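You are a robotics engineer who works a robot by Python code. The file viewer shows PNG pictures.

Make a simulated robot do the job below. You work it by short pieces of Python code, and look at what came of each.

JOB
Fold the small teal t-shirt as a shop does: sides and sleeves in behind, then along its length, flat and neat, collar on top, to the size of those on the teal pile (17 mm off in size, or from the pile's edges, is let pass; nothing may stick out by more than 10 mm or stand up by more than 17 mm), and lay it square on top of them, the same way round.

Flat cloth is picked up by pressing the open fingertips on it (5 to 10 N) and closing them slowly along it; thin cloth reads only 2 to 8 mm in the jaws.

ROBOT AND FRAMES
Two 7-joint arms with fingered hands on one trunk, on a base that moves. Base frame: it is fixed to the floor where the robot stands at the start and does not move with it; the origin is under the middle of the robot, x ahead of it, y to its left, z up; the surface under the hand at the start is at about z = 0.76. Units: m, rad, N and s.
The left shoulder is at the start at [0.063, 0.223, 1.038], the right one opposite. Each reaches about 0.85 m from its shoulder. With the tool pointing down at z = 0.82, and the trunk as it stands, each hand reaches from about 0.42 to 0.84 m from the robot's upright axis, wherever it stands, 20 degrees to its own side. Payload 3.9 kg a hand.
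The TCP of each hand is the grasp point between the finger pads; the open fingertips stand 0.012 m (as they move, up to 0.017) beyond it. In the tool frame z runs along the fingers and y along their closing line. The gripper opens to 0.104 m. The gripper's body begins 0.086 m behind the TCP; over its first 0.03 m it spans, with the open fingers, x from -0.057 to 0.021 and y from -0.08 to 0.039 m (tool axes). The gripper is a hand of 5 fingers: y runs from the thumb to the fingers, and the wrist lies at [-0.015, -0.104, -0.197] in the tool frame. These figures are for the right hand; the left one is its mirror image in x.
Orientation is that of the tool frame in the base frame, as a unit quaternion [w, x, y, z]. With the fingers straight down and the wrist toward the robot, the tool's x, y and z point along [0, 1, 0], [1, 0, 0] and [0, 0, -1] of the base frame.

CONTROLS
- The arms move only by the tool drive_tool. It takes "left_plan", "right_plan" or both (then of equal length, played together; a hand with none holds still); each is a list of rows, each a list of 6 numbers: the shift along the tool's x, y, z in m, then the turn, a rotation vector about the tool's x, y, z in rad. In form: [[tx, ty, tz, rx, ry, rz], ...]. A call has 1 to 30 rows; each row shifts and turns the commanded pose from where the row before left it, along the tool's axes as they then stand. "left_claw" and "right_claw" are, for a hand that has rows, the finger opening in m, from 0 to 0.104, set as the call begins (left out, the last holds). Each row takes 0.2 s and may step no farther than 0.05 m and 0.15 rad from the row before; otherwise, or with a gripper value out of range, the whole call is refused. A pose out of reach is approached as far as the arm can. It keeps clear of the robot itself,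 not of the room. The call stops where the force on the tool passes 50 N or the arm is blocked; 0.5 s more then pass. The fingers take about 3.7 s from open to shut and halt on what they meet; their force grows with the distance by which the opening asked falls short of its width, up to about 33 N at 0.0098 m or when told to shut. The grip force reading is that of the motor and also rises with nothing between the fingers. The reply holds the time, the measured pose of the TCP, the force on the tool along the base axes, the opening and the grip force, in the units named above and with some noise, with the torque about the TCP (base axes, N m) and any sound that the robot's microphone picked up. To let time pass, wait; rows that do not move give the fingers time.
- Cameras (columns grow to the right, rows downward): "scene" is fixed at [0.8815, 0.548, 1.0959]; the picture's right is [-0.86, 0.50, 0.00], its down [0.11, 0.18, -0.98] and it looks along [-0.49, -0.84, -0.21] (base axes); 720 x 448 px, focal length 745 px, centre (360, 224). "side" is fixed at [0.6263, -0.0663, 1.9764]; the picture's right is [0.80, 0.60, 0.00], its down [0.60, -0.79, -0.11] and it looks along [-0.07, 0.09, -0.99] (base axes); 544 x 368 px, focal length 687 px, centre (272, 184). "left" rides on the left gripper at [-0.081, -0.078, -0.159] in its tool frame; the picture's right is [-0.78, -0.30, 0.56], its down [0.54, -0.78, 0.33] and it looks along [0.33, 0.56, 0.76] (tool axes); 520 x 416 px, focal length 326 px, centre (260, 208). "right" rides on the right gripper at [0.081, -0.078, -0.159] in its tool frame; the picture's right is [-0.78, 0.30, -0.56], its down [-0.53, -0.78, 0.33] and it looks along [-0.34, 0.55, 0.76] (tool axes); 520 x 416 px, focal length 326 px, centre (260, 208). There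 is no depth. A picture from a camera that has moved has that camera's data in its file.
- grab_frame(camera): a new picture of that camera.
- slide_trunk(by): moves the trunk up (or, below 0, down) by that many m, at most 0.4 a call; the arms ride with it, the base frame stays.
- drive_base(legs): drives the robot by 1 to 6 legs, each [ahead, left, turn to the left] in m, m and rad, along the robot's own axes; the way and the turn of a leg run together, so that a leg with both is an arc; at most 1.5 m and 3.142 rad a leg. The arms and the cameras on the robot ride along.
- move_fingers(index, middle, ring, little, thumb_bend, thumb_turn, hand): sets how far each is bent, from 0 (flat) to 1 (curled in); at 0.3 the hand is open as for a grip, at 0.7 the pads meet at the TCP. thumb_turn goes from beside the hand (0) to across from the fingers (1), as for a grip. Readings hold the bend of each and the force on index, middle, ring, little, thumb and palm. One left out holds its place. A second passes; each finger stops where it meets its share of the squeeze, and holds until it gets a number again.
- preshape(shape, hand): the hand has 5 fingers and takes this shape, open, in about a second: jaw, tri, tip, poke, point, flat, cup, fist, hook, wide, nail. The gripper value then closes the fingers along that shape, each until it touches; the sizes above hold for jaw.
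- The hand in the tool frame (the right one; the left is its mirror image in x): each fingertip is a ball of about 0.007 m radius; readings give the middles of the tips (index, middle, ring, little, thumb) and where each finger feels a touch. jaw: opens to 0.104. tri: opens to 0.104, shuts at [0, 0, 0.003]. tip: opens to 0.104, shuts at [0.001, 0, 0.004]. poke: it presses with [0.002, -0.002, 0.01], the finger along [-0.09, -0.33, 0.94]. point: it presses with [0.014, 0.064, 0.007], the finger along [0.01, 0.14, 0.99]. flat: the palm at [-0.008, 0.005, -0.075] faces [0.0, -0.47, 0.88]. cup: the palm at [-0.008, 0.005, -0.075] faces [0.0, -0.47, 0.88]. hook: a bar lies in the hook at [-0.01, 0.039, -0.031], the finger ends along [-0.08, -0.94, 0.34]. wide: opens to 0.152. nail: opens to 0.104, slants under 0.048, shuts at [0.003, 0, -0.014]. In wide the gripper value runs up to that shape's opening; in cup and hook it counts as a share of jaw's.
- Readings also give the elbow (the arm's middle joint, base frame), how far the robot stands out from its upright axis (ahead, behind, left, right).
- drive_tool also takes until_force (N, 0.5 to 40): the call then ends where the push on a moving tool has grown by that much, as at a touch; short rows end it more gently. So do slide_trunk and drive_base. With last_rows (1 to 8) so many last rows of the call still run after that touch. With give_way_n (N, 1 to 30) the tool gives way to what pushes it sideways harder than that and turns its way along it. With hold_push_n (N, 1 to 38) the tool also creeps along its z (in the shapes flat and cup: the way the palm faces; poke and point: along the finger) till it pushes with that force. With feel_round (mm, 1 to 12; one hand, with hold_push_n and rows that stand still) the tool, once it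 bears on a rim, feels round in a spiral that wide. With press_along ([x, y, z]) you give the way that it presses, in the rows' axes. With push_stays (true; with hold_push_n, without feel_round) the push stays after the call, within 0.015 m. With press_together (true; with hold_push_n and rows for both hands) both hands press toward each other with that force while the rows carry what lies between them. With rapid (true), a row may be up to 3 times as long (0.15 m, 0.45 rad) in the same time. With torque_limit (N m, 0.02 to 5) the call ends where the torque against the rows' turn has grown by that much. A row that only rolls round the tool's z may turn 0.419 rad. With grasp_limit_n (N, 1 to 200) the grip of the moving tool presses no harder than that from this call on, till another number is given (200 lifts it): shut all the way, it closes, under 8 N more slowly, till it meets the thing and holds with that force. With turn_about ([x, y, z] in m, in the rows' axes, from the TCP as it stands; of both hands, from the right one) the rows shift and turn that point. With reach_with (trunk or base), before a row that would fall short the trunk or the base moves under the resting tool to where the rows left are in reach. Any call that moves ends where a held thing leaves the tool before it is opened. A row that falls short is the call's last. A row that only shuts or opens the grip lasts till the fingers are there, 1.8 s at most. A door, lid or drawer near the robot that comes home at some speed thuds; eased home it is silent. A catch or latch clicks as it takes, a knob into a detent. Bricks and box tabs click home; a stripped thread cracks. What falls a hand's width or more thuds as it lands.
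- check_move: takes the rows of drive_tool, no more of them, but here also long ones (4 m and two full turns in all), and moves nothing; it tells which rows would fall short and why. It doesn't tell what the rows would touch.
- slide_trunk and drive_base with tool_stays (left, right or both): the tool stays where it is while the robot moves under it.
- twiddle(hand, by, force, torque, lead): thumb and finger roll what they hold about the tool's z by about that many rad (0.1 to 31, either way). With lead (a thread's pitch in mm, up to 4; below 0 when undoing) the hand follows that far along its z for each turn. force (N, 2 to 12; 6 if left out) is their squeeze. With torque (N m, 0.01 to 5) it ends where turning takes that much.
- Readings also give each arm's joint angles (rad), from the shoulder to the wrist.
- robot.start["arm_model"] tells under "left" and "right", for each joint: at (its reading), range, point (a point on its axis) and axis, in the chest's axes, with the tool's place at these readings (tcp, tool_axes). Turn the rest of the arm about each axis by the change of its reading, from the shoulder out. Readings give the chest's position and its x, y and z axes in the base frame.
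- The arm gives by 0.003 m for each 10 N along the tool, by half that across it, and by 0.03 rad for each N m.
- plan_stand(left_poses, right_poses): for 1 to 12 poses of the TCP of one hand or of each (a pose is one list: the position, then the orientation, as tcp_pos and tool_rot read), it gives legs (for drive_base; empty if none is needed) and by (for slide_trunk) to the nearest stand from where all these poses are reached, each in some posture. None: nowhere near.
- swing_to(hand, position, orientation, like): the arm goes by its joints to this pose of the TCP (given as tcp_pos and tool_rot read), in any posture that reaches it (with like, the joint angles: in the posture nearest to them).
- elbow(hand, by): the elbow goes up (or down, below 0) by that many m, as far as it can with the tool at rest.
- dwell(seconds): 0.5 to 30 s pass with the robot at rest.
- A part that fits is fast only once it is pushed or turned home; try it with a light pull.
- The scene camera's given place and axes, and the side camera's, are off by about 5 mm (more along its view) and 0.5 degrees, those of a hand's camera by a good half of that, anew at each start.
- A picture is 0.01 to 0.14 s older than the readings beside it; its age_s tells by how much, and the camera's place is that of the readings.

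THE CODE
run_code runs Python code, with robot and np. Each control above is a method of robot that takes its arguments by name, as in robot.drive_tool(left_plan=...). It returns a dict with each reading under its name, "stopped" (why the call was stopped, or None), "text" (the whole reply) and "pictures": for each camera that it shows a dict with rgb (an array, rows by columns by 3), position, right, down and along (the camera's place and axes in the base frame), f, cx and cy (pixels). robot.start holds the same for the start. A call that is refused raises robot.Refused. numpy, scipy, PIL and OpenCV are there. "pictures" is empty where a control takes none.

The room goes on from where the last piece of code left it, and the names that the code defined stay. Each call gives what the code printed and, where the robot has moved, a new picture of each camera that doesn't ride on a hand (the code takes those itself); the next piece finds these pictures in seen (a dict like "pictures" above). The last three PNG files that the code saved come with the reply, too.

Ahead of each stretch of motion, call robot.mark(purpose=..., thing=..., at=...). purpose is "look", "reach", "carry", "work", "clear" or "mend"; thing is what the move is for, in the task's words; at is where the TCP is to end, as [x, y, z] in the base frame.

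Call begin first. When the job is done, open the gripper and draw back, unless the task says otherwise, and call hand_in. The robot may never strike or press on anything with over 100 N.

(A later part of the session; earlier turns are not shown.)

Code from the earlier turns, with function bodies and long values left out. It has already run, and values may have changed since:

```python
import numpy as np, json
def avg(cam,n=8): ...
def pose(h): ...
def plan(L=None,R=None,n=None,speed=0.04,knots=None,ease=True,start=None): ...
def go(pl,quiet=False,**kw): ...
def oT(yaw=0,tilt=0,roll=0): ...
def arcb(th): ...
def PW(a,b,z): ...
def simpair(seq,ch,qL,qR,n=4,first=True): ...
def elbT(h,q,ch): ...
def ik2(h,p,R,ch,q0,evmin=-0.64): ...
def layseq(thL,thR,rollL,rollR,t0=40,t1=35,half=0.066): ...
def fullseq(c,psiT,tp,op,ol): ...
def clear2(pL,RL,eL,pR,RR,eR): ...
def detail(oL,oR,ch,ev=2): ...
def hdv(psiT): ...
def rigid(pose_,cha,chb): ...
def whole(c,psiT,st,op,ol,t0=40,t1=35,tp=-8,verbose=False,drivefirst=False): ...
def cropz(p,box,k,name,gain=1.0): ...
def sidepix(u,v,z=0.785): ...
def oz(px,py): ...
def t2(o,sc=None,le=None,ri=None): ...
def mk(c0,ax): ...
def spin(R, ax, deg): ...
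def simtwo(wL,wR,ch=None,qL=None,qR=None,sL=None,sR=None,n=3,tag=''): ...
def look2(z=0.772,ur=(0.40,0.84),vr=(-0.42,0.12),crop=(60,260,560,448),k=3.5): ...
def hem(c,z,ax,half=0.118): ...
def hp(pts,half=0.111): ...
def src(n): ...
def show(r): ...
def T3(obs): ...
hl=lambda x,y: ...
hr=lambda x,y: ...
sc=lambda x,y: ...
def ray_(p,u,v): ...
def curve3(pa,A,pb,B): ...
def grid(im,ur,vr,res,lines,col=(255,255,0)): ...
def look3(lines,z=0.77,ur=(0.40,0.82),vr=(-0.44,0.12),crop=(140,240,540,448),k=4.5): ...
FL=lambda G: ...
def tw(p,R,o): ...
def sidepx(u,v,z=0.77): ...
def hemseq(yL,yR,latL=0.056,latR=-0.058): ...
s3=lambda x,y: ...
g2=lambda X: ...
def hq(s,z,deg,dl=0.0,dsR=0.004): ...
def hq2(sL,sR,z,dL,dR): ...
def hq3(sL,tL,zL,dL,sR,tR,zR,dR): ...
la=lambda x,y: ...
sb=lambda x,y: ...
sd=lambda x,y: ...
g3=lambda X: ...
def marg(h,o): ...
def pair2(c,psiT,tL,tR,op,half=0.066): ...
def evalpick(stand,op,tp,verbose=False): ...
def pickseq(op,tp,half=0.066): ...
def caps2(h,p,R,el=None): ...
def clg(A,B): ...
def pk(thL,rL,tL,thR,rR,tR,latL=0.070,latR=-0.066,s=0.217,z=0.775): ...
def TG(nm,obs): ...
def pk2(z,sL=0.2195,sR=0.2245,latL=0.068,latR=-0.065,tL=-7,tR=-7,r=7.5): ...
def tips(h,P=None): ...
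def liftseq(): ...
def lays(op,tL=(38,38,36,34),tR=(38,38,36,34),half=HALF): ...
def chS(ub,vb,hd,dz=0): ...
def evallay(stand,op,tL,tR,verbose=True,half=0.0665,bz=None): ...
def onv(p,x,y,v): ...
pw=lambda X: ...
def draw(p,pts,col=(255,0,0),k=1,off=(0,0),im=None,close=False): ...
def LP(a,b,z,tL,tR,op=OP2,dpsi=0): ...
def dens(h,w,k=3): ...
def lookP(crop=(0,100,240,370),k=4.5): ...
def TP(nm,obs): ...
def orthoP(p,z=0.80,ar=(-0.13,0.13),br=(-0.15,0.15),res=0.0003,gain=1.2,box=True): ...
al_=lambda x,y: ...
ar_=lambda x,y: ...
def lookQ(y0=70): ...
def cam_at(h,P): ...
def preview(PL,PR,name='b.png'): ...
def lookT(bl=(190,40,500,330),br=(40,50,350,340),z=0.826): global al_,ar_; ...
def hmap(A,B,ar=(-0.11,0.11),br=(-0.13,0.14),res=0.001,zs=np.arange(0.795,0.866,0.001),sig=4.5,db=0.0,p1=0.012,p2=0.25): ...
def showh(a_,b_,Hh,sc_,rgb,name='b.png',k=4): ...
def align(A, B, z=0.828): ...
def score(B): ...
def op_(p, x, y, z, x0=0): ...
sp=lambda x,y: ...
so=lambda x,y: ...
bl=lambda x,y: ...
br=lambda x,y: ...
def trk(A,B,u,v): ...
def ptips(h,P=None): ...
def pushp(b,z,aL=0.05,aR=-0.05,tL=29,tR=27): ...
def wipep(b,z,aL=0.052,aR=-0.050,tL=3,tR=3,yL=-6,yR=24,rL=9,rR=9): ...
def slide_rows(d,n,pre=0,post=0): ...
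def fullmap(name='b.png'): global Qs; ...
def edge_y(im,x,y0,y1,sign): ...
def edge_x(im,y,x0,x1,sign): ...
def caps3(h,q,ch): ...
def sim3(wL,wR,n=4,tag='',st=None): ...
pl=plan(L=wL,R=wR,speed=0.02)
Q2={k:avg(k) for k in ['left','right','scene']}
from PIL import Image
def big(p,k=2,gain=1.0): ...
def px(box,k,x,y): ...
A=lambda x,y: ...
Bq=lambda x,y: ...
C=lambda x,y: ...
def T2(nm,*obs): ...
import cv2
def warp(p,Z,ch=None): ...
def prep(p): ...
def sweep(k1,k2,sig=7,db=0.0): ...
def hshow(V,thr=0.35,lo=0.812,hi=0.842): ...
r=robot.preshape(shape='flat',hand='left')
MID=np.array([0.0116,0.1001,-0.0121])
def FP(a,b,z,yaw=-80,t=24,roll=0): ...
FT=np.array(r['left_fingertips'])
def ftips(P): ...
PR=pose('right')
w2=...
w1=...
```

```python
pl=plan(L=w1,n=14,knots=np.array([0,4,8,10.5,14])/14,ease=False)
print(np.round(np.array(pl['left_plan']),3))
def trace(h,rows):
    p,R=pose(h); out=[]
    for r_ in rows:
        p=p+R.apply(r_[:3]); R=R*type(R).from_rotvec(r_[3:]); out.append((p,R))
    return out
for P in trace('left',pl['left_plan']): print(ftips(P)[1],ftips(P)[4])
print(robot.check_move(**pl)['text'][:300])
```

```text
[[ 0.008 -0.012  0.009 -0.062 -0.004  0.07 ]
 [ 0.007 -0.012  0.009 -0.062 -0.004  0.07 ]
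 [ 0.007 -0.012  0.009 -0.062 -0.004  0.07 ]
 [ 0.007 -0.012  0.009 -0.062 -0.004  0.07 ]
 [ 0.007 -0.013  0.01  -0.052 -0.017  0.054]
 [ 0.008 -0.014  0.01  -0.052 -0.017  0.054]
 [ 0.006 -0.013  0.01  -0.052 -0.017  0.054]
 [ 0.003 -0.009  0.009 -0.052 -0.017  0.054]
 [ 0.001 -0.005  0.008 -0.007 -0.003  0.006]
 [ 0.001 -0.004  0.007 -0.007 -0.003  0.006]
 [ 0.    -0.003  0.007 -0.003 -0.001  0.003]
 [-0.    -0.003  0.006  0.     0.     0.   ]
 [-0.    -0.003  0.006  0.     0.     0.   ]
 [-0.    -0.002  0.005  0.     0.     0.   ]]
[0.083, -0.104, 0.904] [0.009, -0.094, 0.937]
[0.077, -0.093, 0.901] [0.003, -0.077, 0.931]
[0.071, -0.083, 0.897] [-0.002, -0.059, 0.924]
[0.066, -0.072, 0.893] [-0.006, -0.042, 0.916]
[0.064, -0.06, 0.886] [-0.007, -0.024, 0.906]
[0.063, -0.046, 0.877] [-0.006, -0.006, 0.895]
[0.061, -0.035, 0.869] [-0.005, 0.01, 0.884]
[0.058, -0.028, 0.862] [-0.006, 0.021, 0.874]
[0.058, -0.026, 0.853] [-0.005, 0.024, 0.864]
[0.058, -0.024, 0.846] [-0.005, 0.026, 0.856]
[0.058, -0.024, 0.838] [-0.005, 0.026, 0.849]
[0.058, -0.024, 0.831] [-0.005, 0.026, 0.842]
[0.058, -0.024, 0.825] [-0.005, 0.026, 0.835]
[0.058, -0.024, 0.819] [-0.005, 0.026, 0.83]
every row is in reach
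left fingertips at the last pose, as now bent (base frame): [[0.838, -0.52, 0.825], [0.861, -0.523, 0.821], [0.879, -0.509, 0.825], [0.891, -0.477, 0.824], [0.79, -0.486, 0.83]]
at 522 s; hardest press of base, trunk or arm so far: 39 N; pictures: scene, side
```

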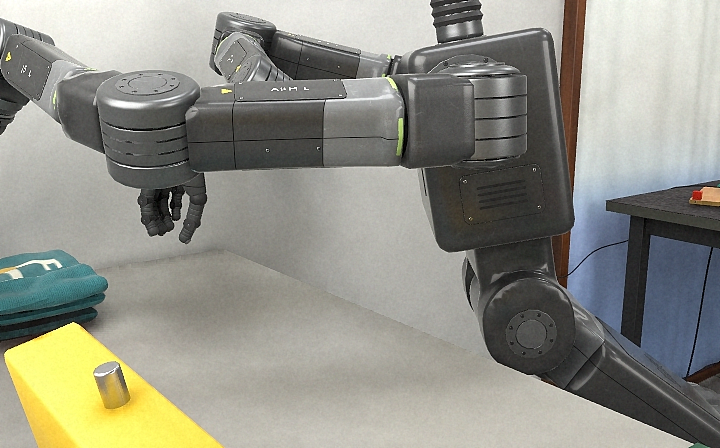

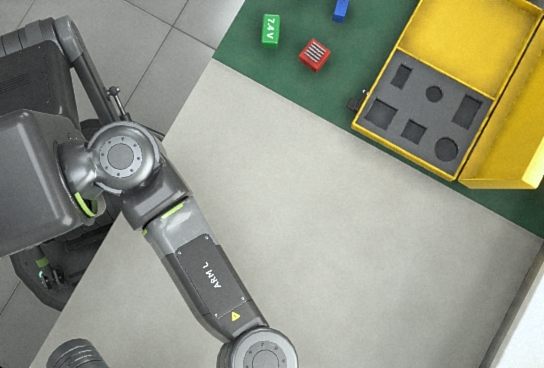

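```python
rows=pl['left_plan']
r=go({'left_plan':rows[:8]})
H0=avg('left')
r=go({'left_plan':rows[8:]},until_force=6)
print(ftips(pose('left')), r['left_finger forces'])
Q3={k:avg(k) for k in ['left','right','scene']}
cropz(Q3['right'],(0,0,310,230),5,'a.png',1.2)
cropz(Q3['scene'],(0,200,200,360),6,'b.png',1.0)
big(H0,3).save('c.png')
```

```text
t 524.5 stopped None
L T[ 0.7643 -0.5439  0.8125] F[ 0.2  0.8 -0.1] gap 0.0959 grip 0.0 elbowT [ 0.67 -0.08  0.94]
R T[ 0.5544 -0.4852  0.8749] F[0.5 0.  0.6] gap 0.0322 grip 0.1 elbowT [ 0.34 -0.66  1.12]
t 526.6 stopped None
L T[ 0.7656 -0.541   0.7675] F[0.4 0.4 0.4] gap 0.0959 grip 0.0 elbowT [ 0.67 -0.07  0.93]
R T[ 0.5545 -0.4852  0.8748] F[ 0.7 -0.1  0.5] gap 0.0322 grip 0.2 elbowT [ 0.34 -0.66  1.12]
[[0.034, -0.016, 0.824], [0.058, -0.024, 0.819], [0.077, -0.014, 0.824], [0.095, 0.015, 0.823], [-0.005, 0.026, 0.83]] [0.1, 0.0, 0.1, 0.1, 0.0, 0.0]
at 527 s; hardest press of base, trunk or arm so far: 39 N; pictures: scene, side, a.png, b.png, c.png
```

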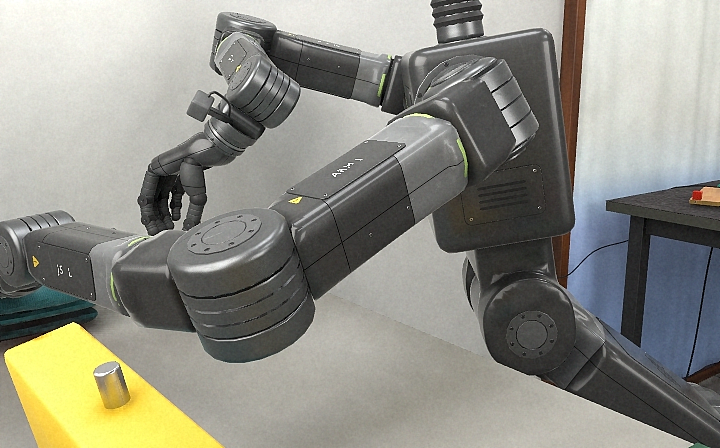

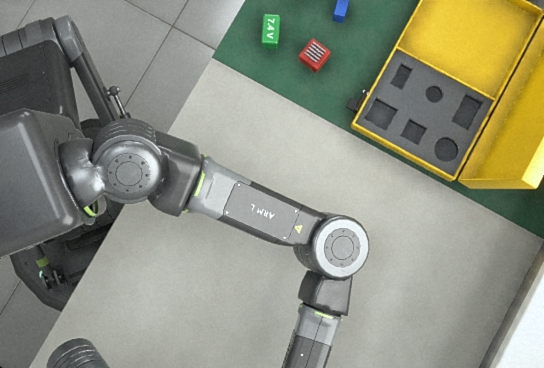

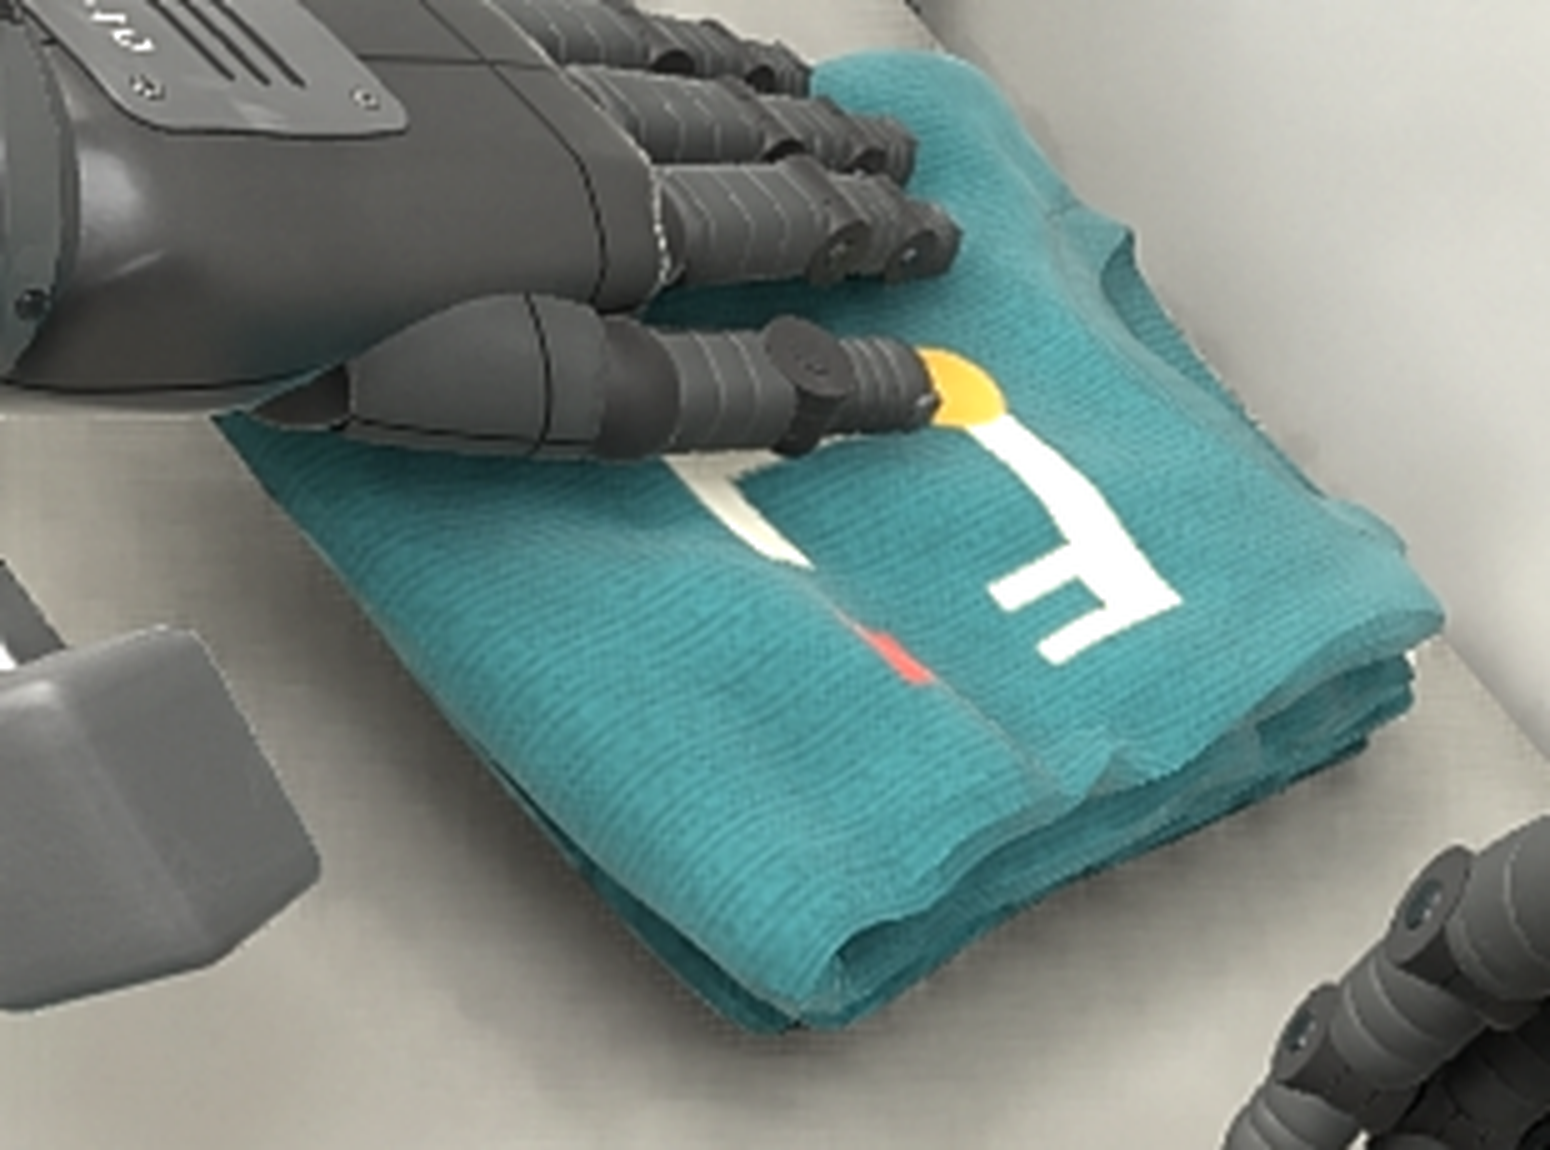

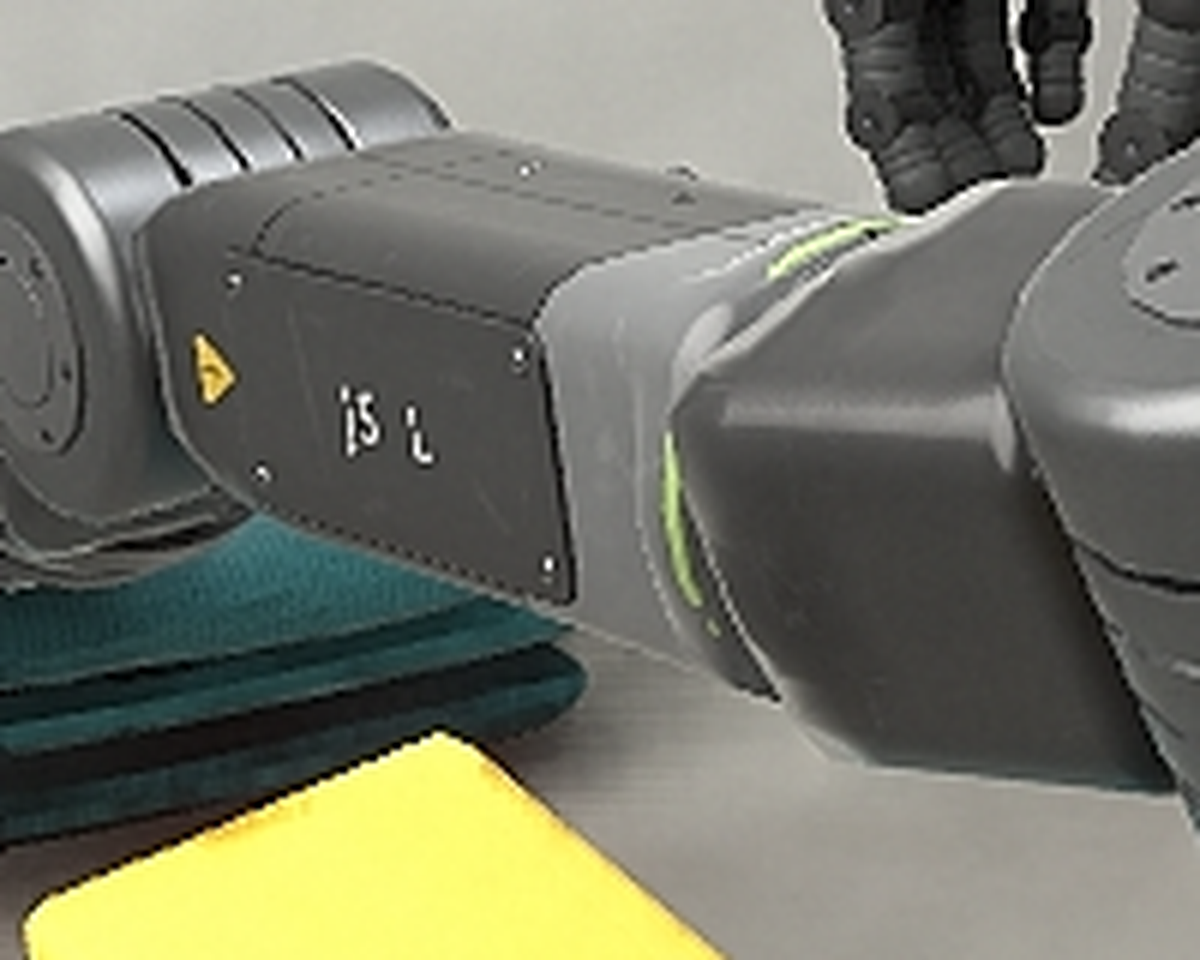

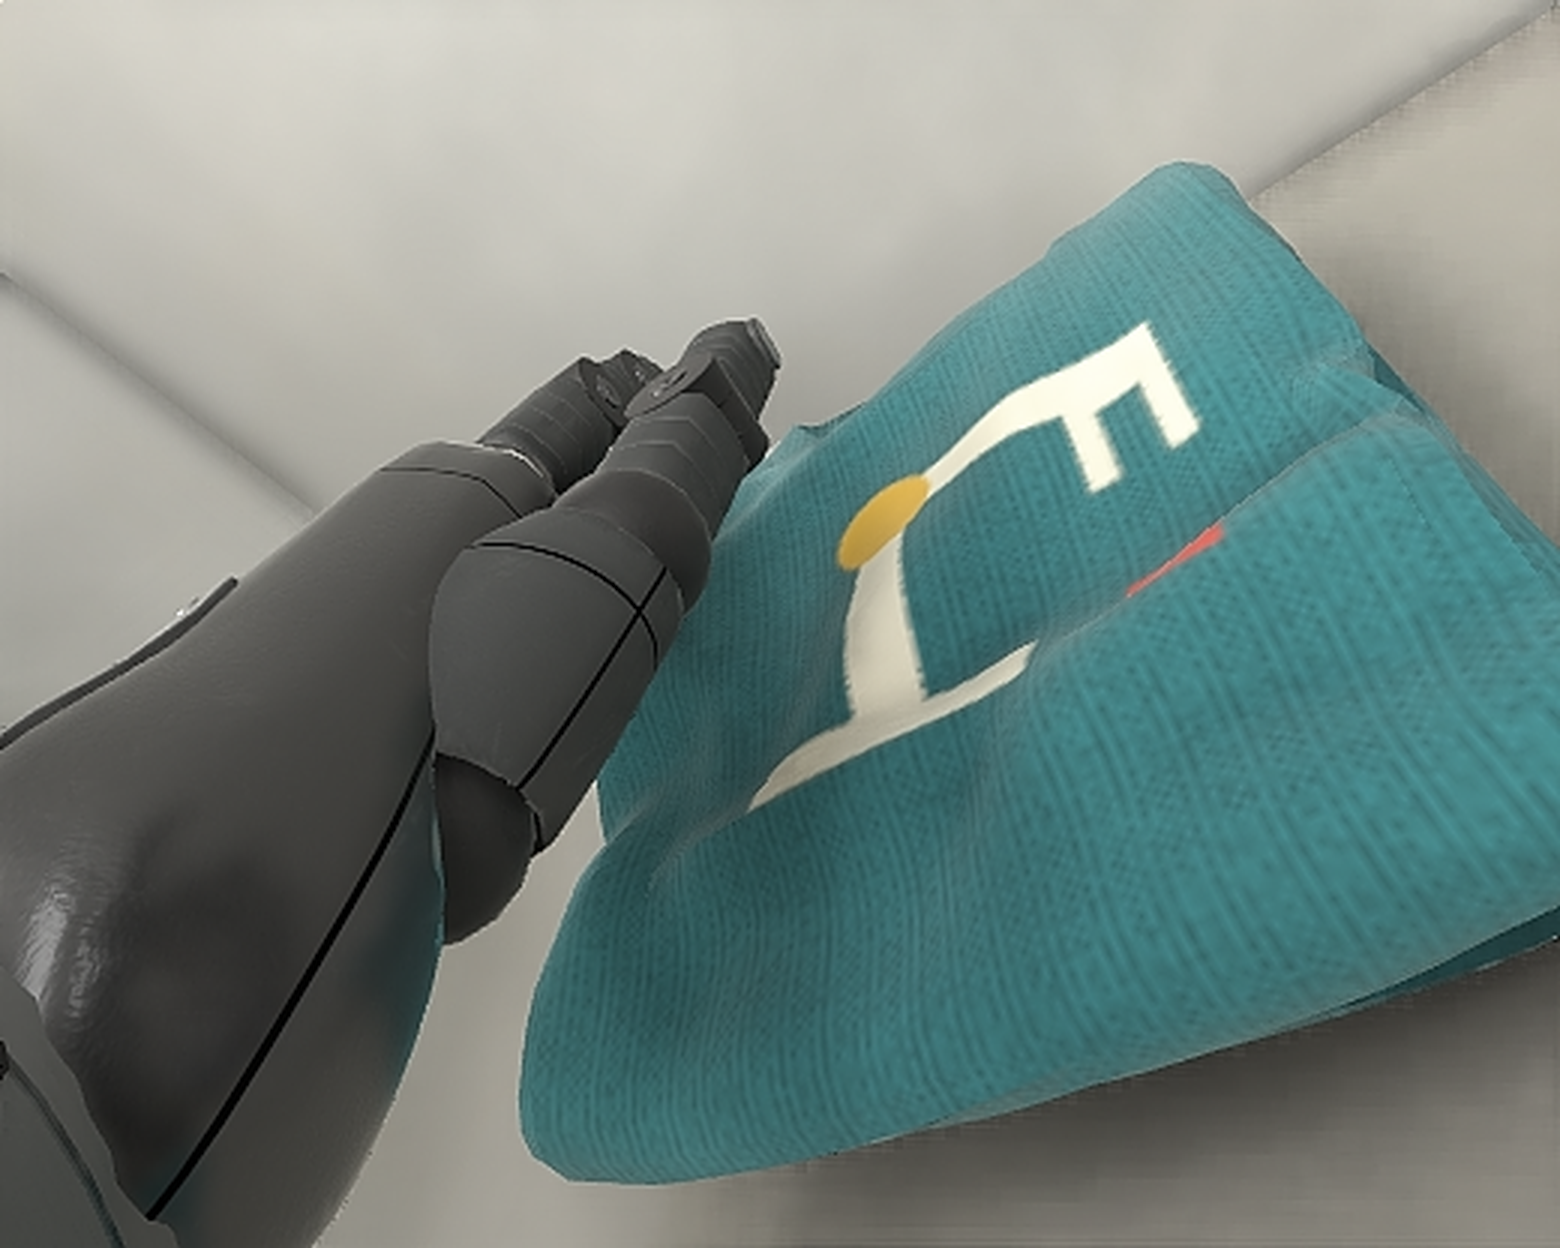

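```python
def tealmask(p,k=5):
    im=cv2.resize(p['rgb'].astype(np.float32),None,fx=k,fy=k,interpolation=cv2.INTER_CUBIC)
    s=((im[...,1]+im[...,2])/2-im[...,0])/(im.mean(2)+1)
    return (s>0.2).astype(np.uint8),im
def overlay(p0,p1,box,name,k=5,gain=1.2):
    m0,_=tealmask(p0,k); m1,im=tealmask(p1,k)
    im=np.clip(im*gain,0,255).astype(np.uint8).copy()
    cs,_=cv2.findContours(m0,cv2.RETR_LIST,cv2.CHAIN_APPROX_NONE)
    cv2.drawContours(im,[c for c in cs if len(c)>100],-1,(255,0,0),1)
    Image.fromarray(im[box[1]*k:box[3]*k,box[0]*k:box[2]*k]).save(name)
overlay(Q2['right'],Q3['right'],(0,0,310,230),'a.png')
```

```text
at 527 s; hardest press of base, trunk or arm so far: 39 N; pictures: a.png
```

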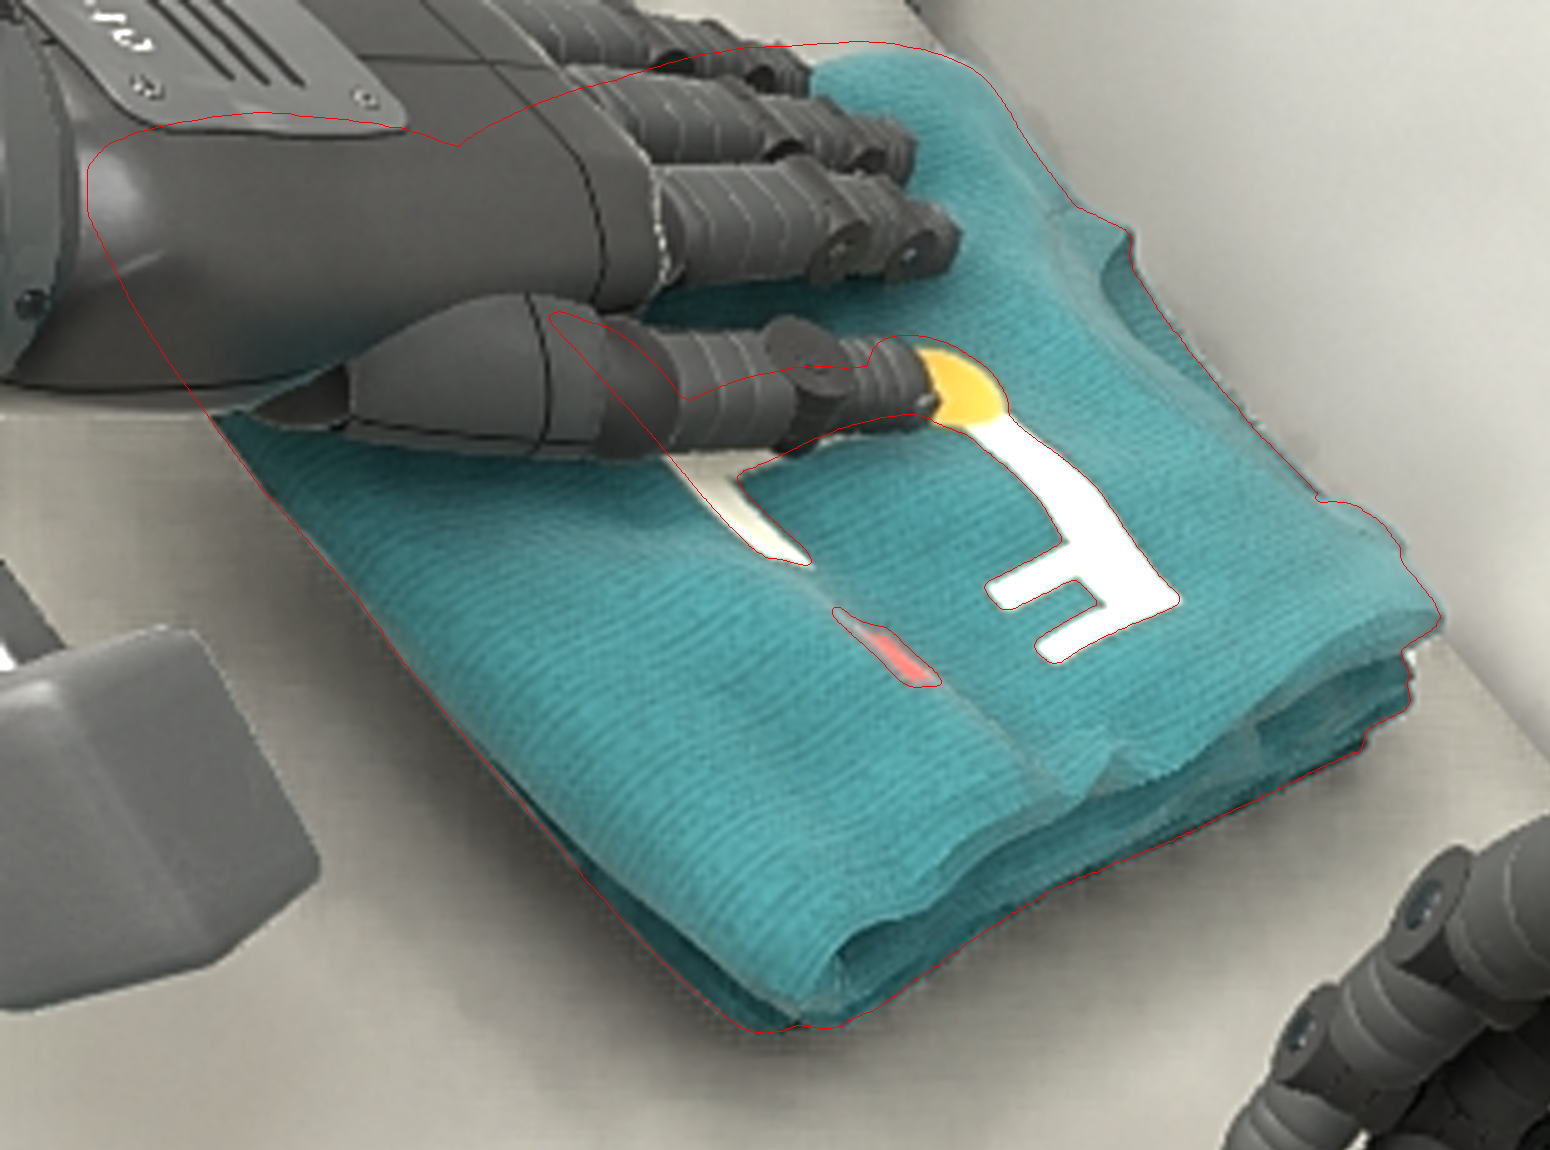

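```python
r=go(plan(L=[FP(0.058,-0.024,0.812)],n=4,ease=False),until_force=4)
print(ftips(pose('left')), r['left_finger forces'])
Q3b=avg('right')
overlay(Q2['right'],Q3b,(0,0,310,230),'a.png')
```

```text
t 528.0 stopped None
L T[ 0.7659 -0.5411  0.762 ] F[0.2 0.2 2. ] gap 0.0959 grip 0.0 elbowT [ 0.67 -0.07  0.92]
R T[ 0.5543 -0.4852  0.8749] F[ 0.7 -0.1  0.7] gap 0.0322 grip 0.1 elbowT [ 0.34 -0.66  1.12]
[[0.034, -0.016, 0.819], [0.059, -0.024, 0.815], [0.078, -0.013, 0.819], [0.096, 0.016, 0.818], [-0.005, 0.027, 0.825]] [0.0, 0.0, 0.0, 0.0, 0.0, 0.0]
at 528 s; hardest press of base, trunk or arm so far: 39 N; pictures: scene, side, a.png
```

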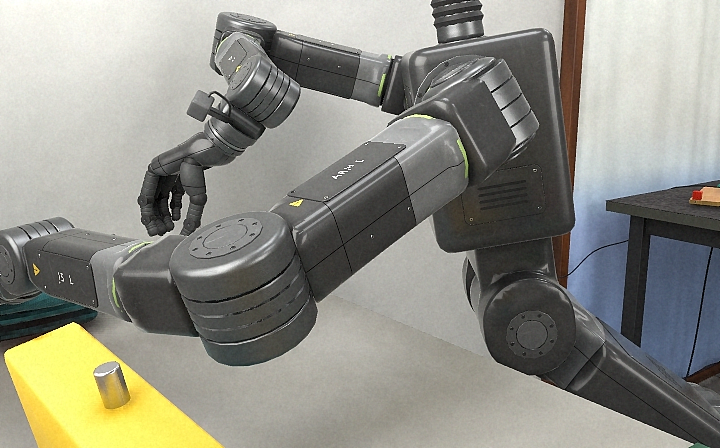

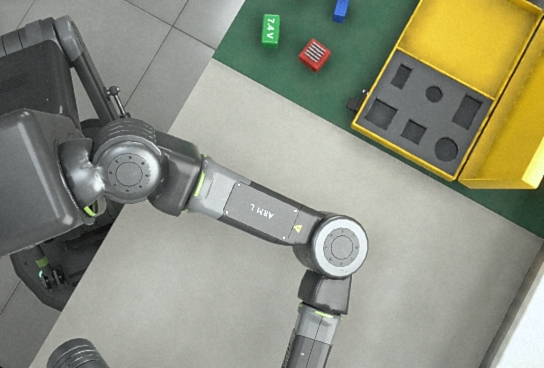

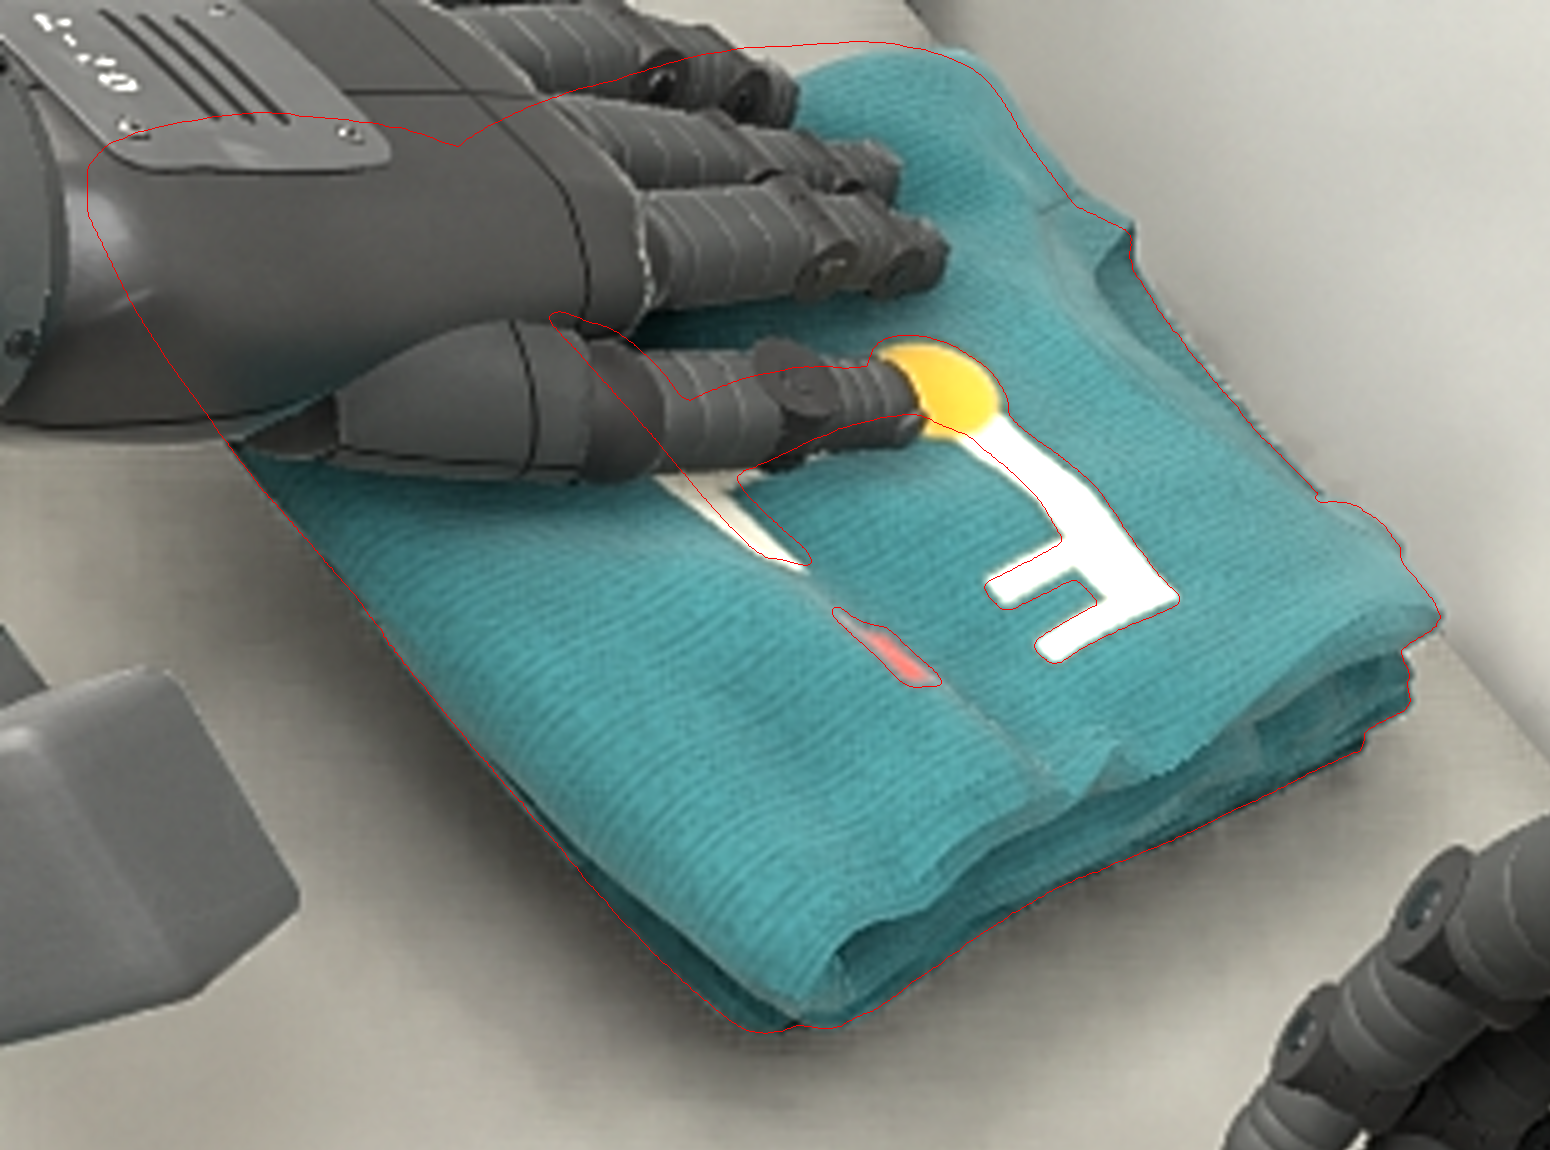

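```python
wb=[FP(0.058,-0.024,0.838),FP(0.04,-0.027,0.856,-81),FP(-0.025,-0.035,0.858,-87),FP(-0.046,-0.037,0.843,-88),FP(-0.046,-0.037,0.83,-88)]
sim3(wb+[FP(-0.046,-0.037,0.812,-88)],[pose('right')]*6)
pl=plan(L=wb,n=12,knots=np.array([0,2.5,4.5,8,10.3,12])/12,ease=False)
for P in trace('left',pl['left_plan']): print(ftips(P)[1],ftips(P)[4], round(clg(P,pose('right'))[0],3))
print(robot.check_move(**pl)['text'][:100])
```

```text
cl 0.019 cam fing at 21 
     l err 0.000 minmargin j4 0.74 q4min 1.55 elb zmin 0.911 (u 0.66) v[-0.08,-0.07] [ 1.2  0.8 -1.2  1.7  1.1 -0.5  0.1] [ 0.66 -0.08  0.91] 
     r err 0.000 minmargin j6 0.22 q4min 1.97 elb zmin 1.119 (u 0.34) v[-0.66,-0.66] [ 2.   0.1 -1.7  2.   1.1 -1.8  2.3] [ 0.34 -0.66  1.12]
[0.058, -0.024, 0.824] [-0.005, 0.027, 0.835] 0.078
[0.058, -0.024, 0.833] [-0.005, 0.026, 0.844] 0.078
[0.056, -0.024, 0.843] [-0.007, 0.026, 0.854] 0.078
[0.046, -0.026, 0.854] [-0.017, 0.025, 0.864] 0.072
[0.032, -0.028, 0.857] [-0.029, 0.024, 0.867] 0.064
[0.013, -0.031, 0.857] [-0.047, 0.023, 0.868] 0.054
[-0.008, -0.033, 0.858] [-0.066, 0.023, 0.869] 0.042
[-0.025, -0.035, 0.858] [-0.082, 0.023, 0.869] 0.035
[-0.037, -0.036, 0.854] [-0.093, 0.022, 0.864] 0.027
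[-0.045, -0.037, 0.845] [-0.101, 0.022, 0.856] 0.021
[-0.046, -0.037, 0.838] [-0.101, 0.022, 0.849] 0.02
[-0.046, -0.037, 0.83] [-0.101, 0.022, 0.841] 0.019
every row is in reach
left fingertips at the last pose, as now bent (base frame): [[0.738, -0.551, 0
at 528 s; hardest press of base, trunk or arm so far: 39 N; pictures: scene, side
```

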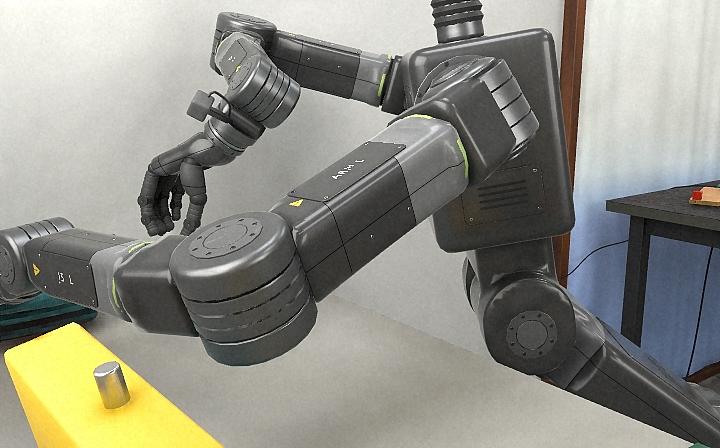

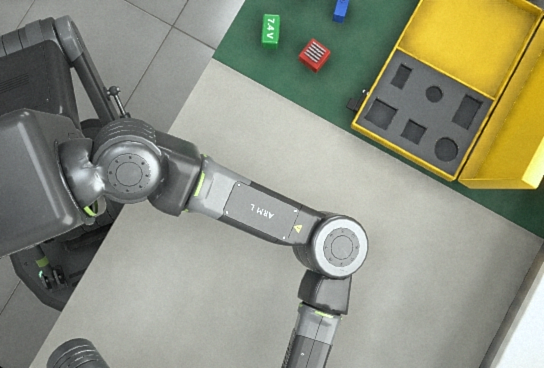

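```python
Pend=FP(-0.046,-0.037,0.812,-88)
robot.mark(purpose='work',thing='small teal t-shirt',at=[float(x) for x in Pend[0]])
r=go(pl)
r=go(plan(L=[Pend],n=4,ease=False),until_force=4)
print(ftips(pose('left')), r['left_finger forces'])
Q4=avg('right')
overlay(Q2['right'],Q4,(0,0,310,230),'a.png')
```

```text
t 530.8 stopped None
L T[ 0.6743 -0.5577  0.7771] F[0.2 0.8 0.2] gap 0.0959 grip 0.0 elbowT [ 0.67 -0.08  0.92]
R T[ 0.5545 -0.4851  0.8748] F[0.8 0.1 0.5] gap 0.0322 grip 0.1 elbowT [ 0.34 -0.66  1.12]
t 532.2 stopped None
L T[ 0.674  -0.5586  0.7608] F[-0.1  0.6  0.9] gap 0.0959 grip 0.0 elbowT [ 0.66 -0.08  0.91]
R T[ 0.5544 -0.4852  0.8748] F[0.6 0.1 0.5] gap 0.0322 grip 0.0 elbowT [ 0.34 -0.66  1.12]
[[-0.069, -0.026, 0.817], [-0.046, -0.037, 0.812], [-0.026, -0.029, 0.817], [-0.004, -0.003, 0.816], [-0.102, 0.021, 0.823]] [0.0, 0.1, 0.0, 0.1, 0.0, 0.0]
at 532 s; hardest press of base, trunk or arm so far: 39 N; pictures: scene, side, a.png
```

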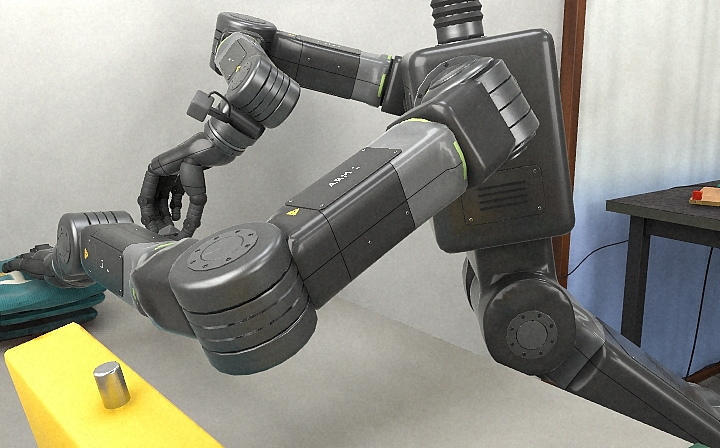

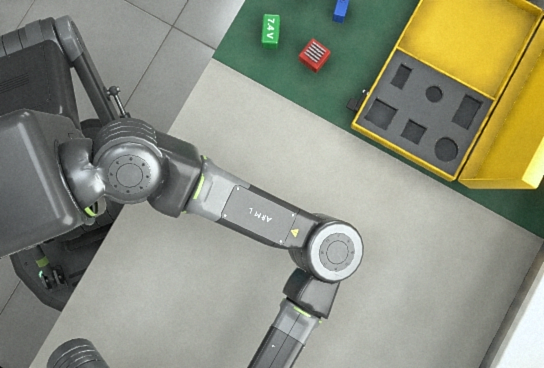

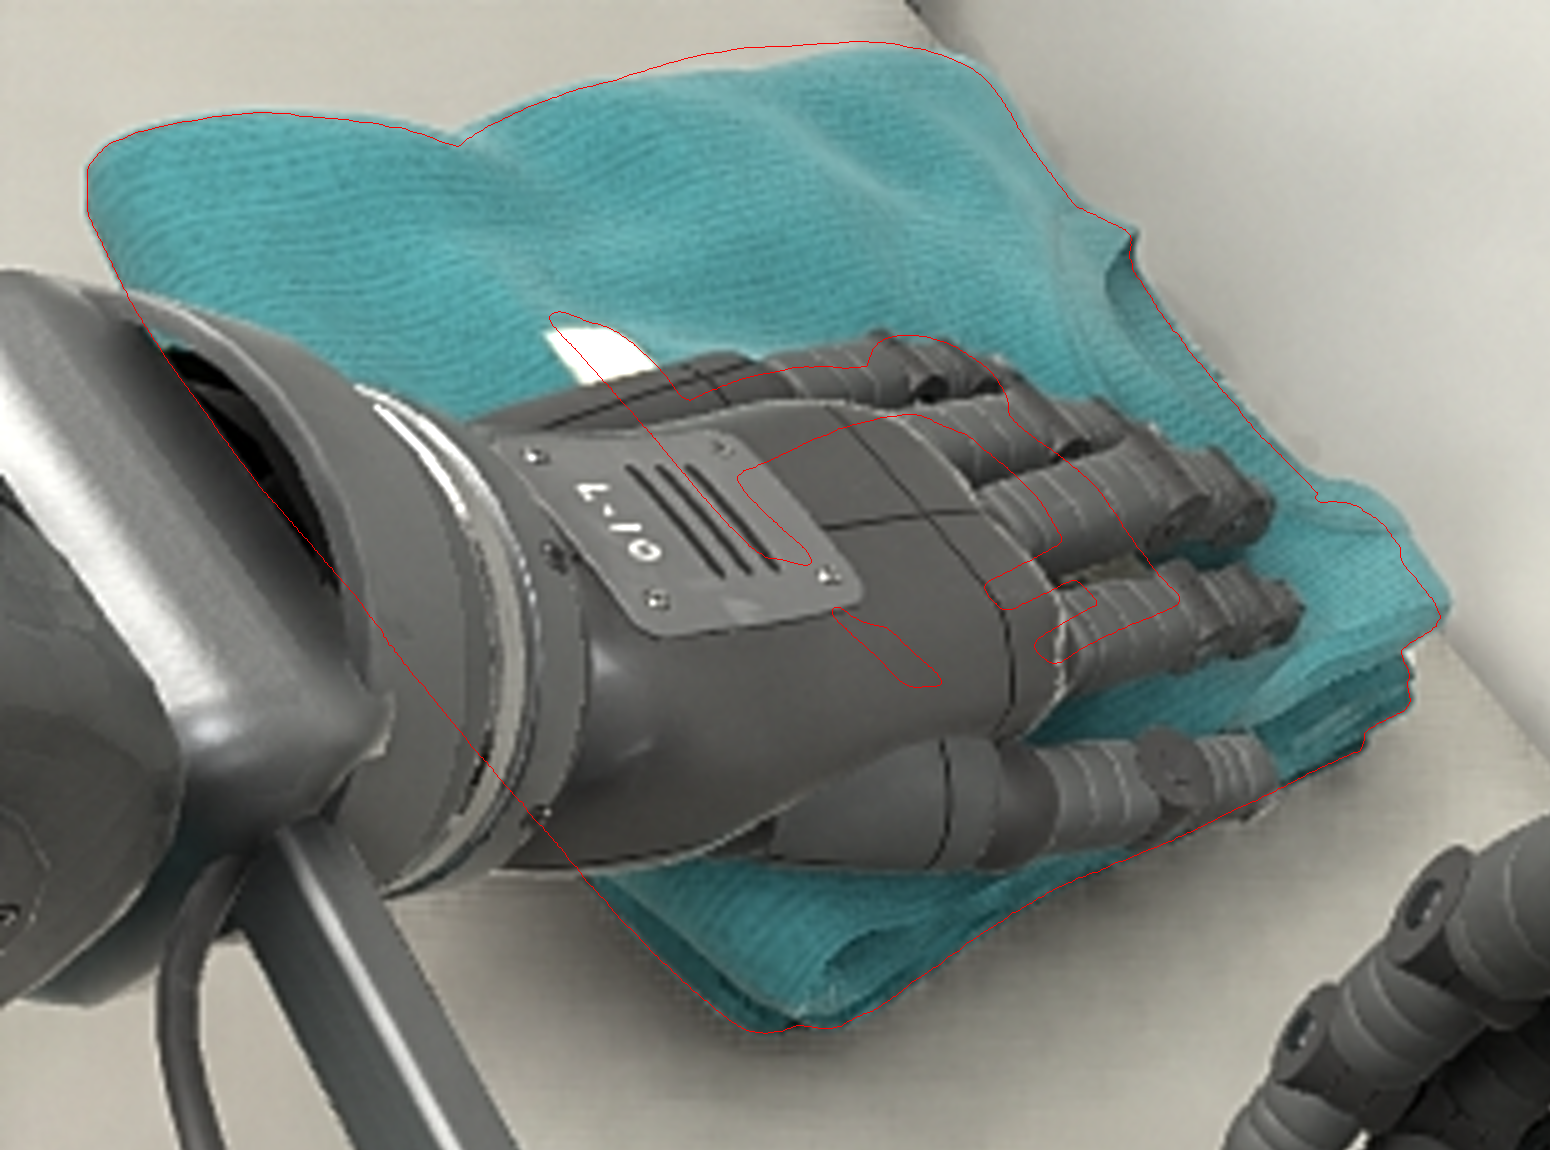

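```python
wc=[FP(-0.046,-0.037,0.838,-88),FP(-0.046,-0.018,0.858,-90),FP(-0.046,0.045,0.86,-97),FP(-0.048,0.064,0.845,-99),FP(-0.048,0.064,0.833,-99)]
Pend=FP(-0.048,0.064,0.816,-99)
sim3(wc+[Pend],[pose('right')]*6)
pl=plan(L=wc,n=12,knots=np.array([0,2.5,4.5,8,10.3,12])/12,ease=False)
for P in trace('left',pl['left_plan']): print(ftips(P)[1],ftips(P)[4], round(clg(P,pose('right'))[0],3))
print(ftips(Pend))
print(robot.check_move(**pl)['text'][:100])
```

```text
cl 0.018 cam fing at 0 
     l err 0.000 minmargin j4 0.66 q4min 1.75 elb zmin 0.914 (u 0.66) v[-0.08,0.01] [ 1.1  1.  -1.2  1.8  1.8 -0.5 -0.7] [0.65 0.01 0.94] 
     r err 0.000 minmargin j6 0.22 q4min 1.97 elb zmin 1.118 (u 0.34) v[-0.66,-0.66] [ 2.   0.1 -1.7  2.   1.1 -1.8  2.3] [ 0.34 -0.66  1.12]
[-0.046, -0.037, 0.823] [-0.101, 0.021, 0.834] 0.018
[-0.046, -0.037, 0.833] [-0.101, 0.022, 0.844] 0.019
[-0.046, -0.035, 0.844] [-0.101, 0.024, 0.855] 0.024
[-0.046, -0.024, 0.855] [-0.1, 0.036, 0.866] 0.036
[-0.046, -0.011, 0.859] [-0.099, 0.051, 0.869] 0.05
[-0.046, 0.009, 0.859] [-0.096, 0.072, 0.87] 0.063
[-0.045, 0.029, 0.86] [-0.093, 0.094, 0.871] 0.067
[-0.046, 0.045, 0.86] [-0.092, 0.112, 0.871] 0.074
[-0.046, 0.056, 0.856] [-0.091, 0.123, 0.866] 0.083
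[-0.048, 0.063, 0.847] [-0.091, 0.131, 0.858] 0.094
[-0.048, 0.064, 0.84] [-0.091, 0.132, 0.851] 0.096
[-0.048, 0.064, 0.833] [-0.091, 0.132, 0.844] 0.097
[[-0.068, 0.079, 0.821], [-0.048, 0.064, 0.816], [-0.027, 0.068, 0.821], [0.0, 0.089, 0.82], [-0.091, 0.132, 0.827]]
every row is in reach
left fingertips at the last pose, as now bent (base frame): [[0.718, -0.448, 0
at 532 s; hardest press of base, trunk or arm so far: 39 N; pictures: scene, side
```

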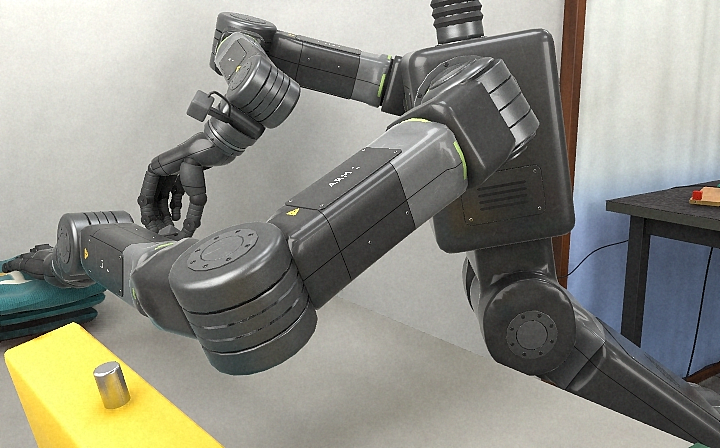

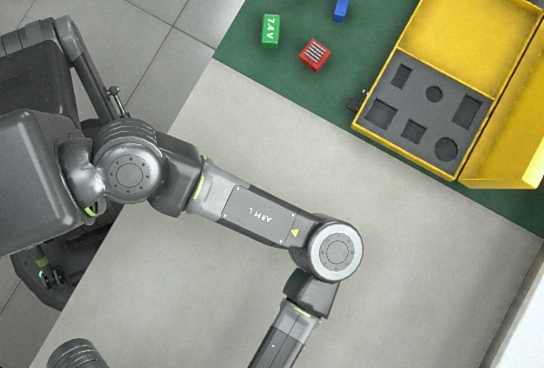

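```python
Pend=FP(-0.048,0.064,0.816,-99,21)
robot.mark(purpose='work',thing='small teal t-shirt',at=[float(x) for x in Pend[0]])
wc=[FP(-0.046,-0.037,0.838,-88),FP(-0.046,-0.018,0.858,-90),FP(-0.047,0.045,0.862,-97,22),FP(-0.048,0.064,0.856,-99,21)]
pl=plan(L=wc,n=10,knots=np.array([0,2.5,4.5,8,10])/10,ease=False)
r=go(pl)
Q5={k:avg(k) for k in ['left','right','scene']}
overlay(Q2['right'],Q5['right'],(0,0,310,230),'a.png')
big(Q5['left'],3).save('b.png')
overlay(Q2['scene'],Q5['scene'],(0,220,160,360),'c.png',k=8,gain=1.0)
```

```text
t 534.8 stopped None
L T[ 0.6826 -0.4541  0.8084] F[0.4 0.6 0.2] gap 0.0959 grip 0.0 elbowT [0.66 0.01 0.96]
R T[ 0.5544 -0.4852  0.8748] F[ 0.8 -0.3  0.6] gap 0.0322 grip 0.0 elbowT [ 0.34 -0.66  1.12]
at 535 s; hardest press of base, trunk or arm so far: 39 N; pictures: scene, side, a.png, b.png, c.png
```

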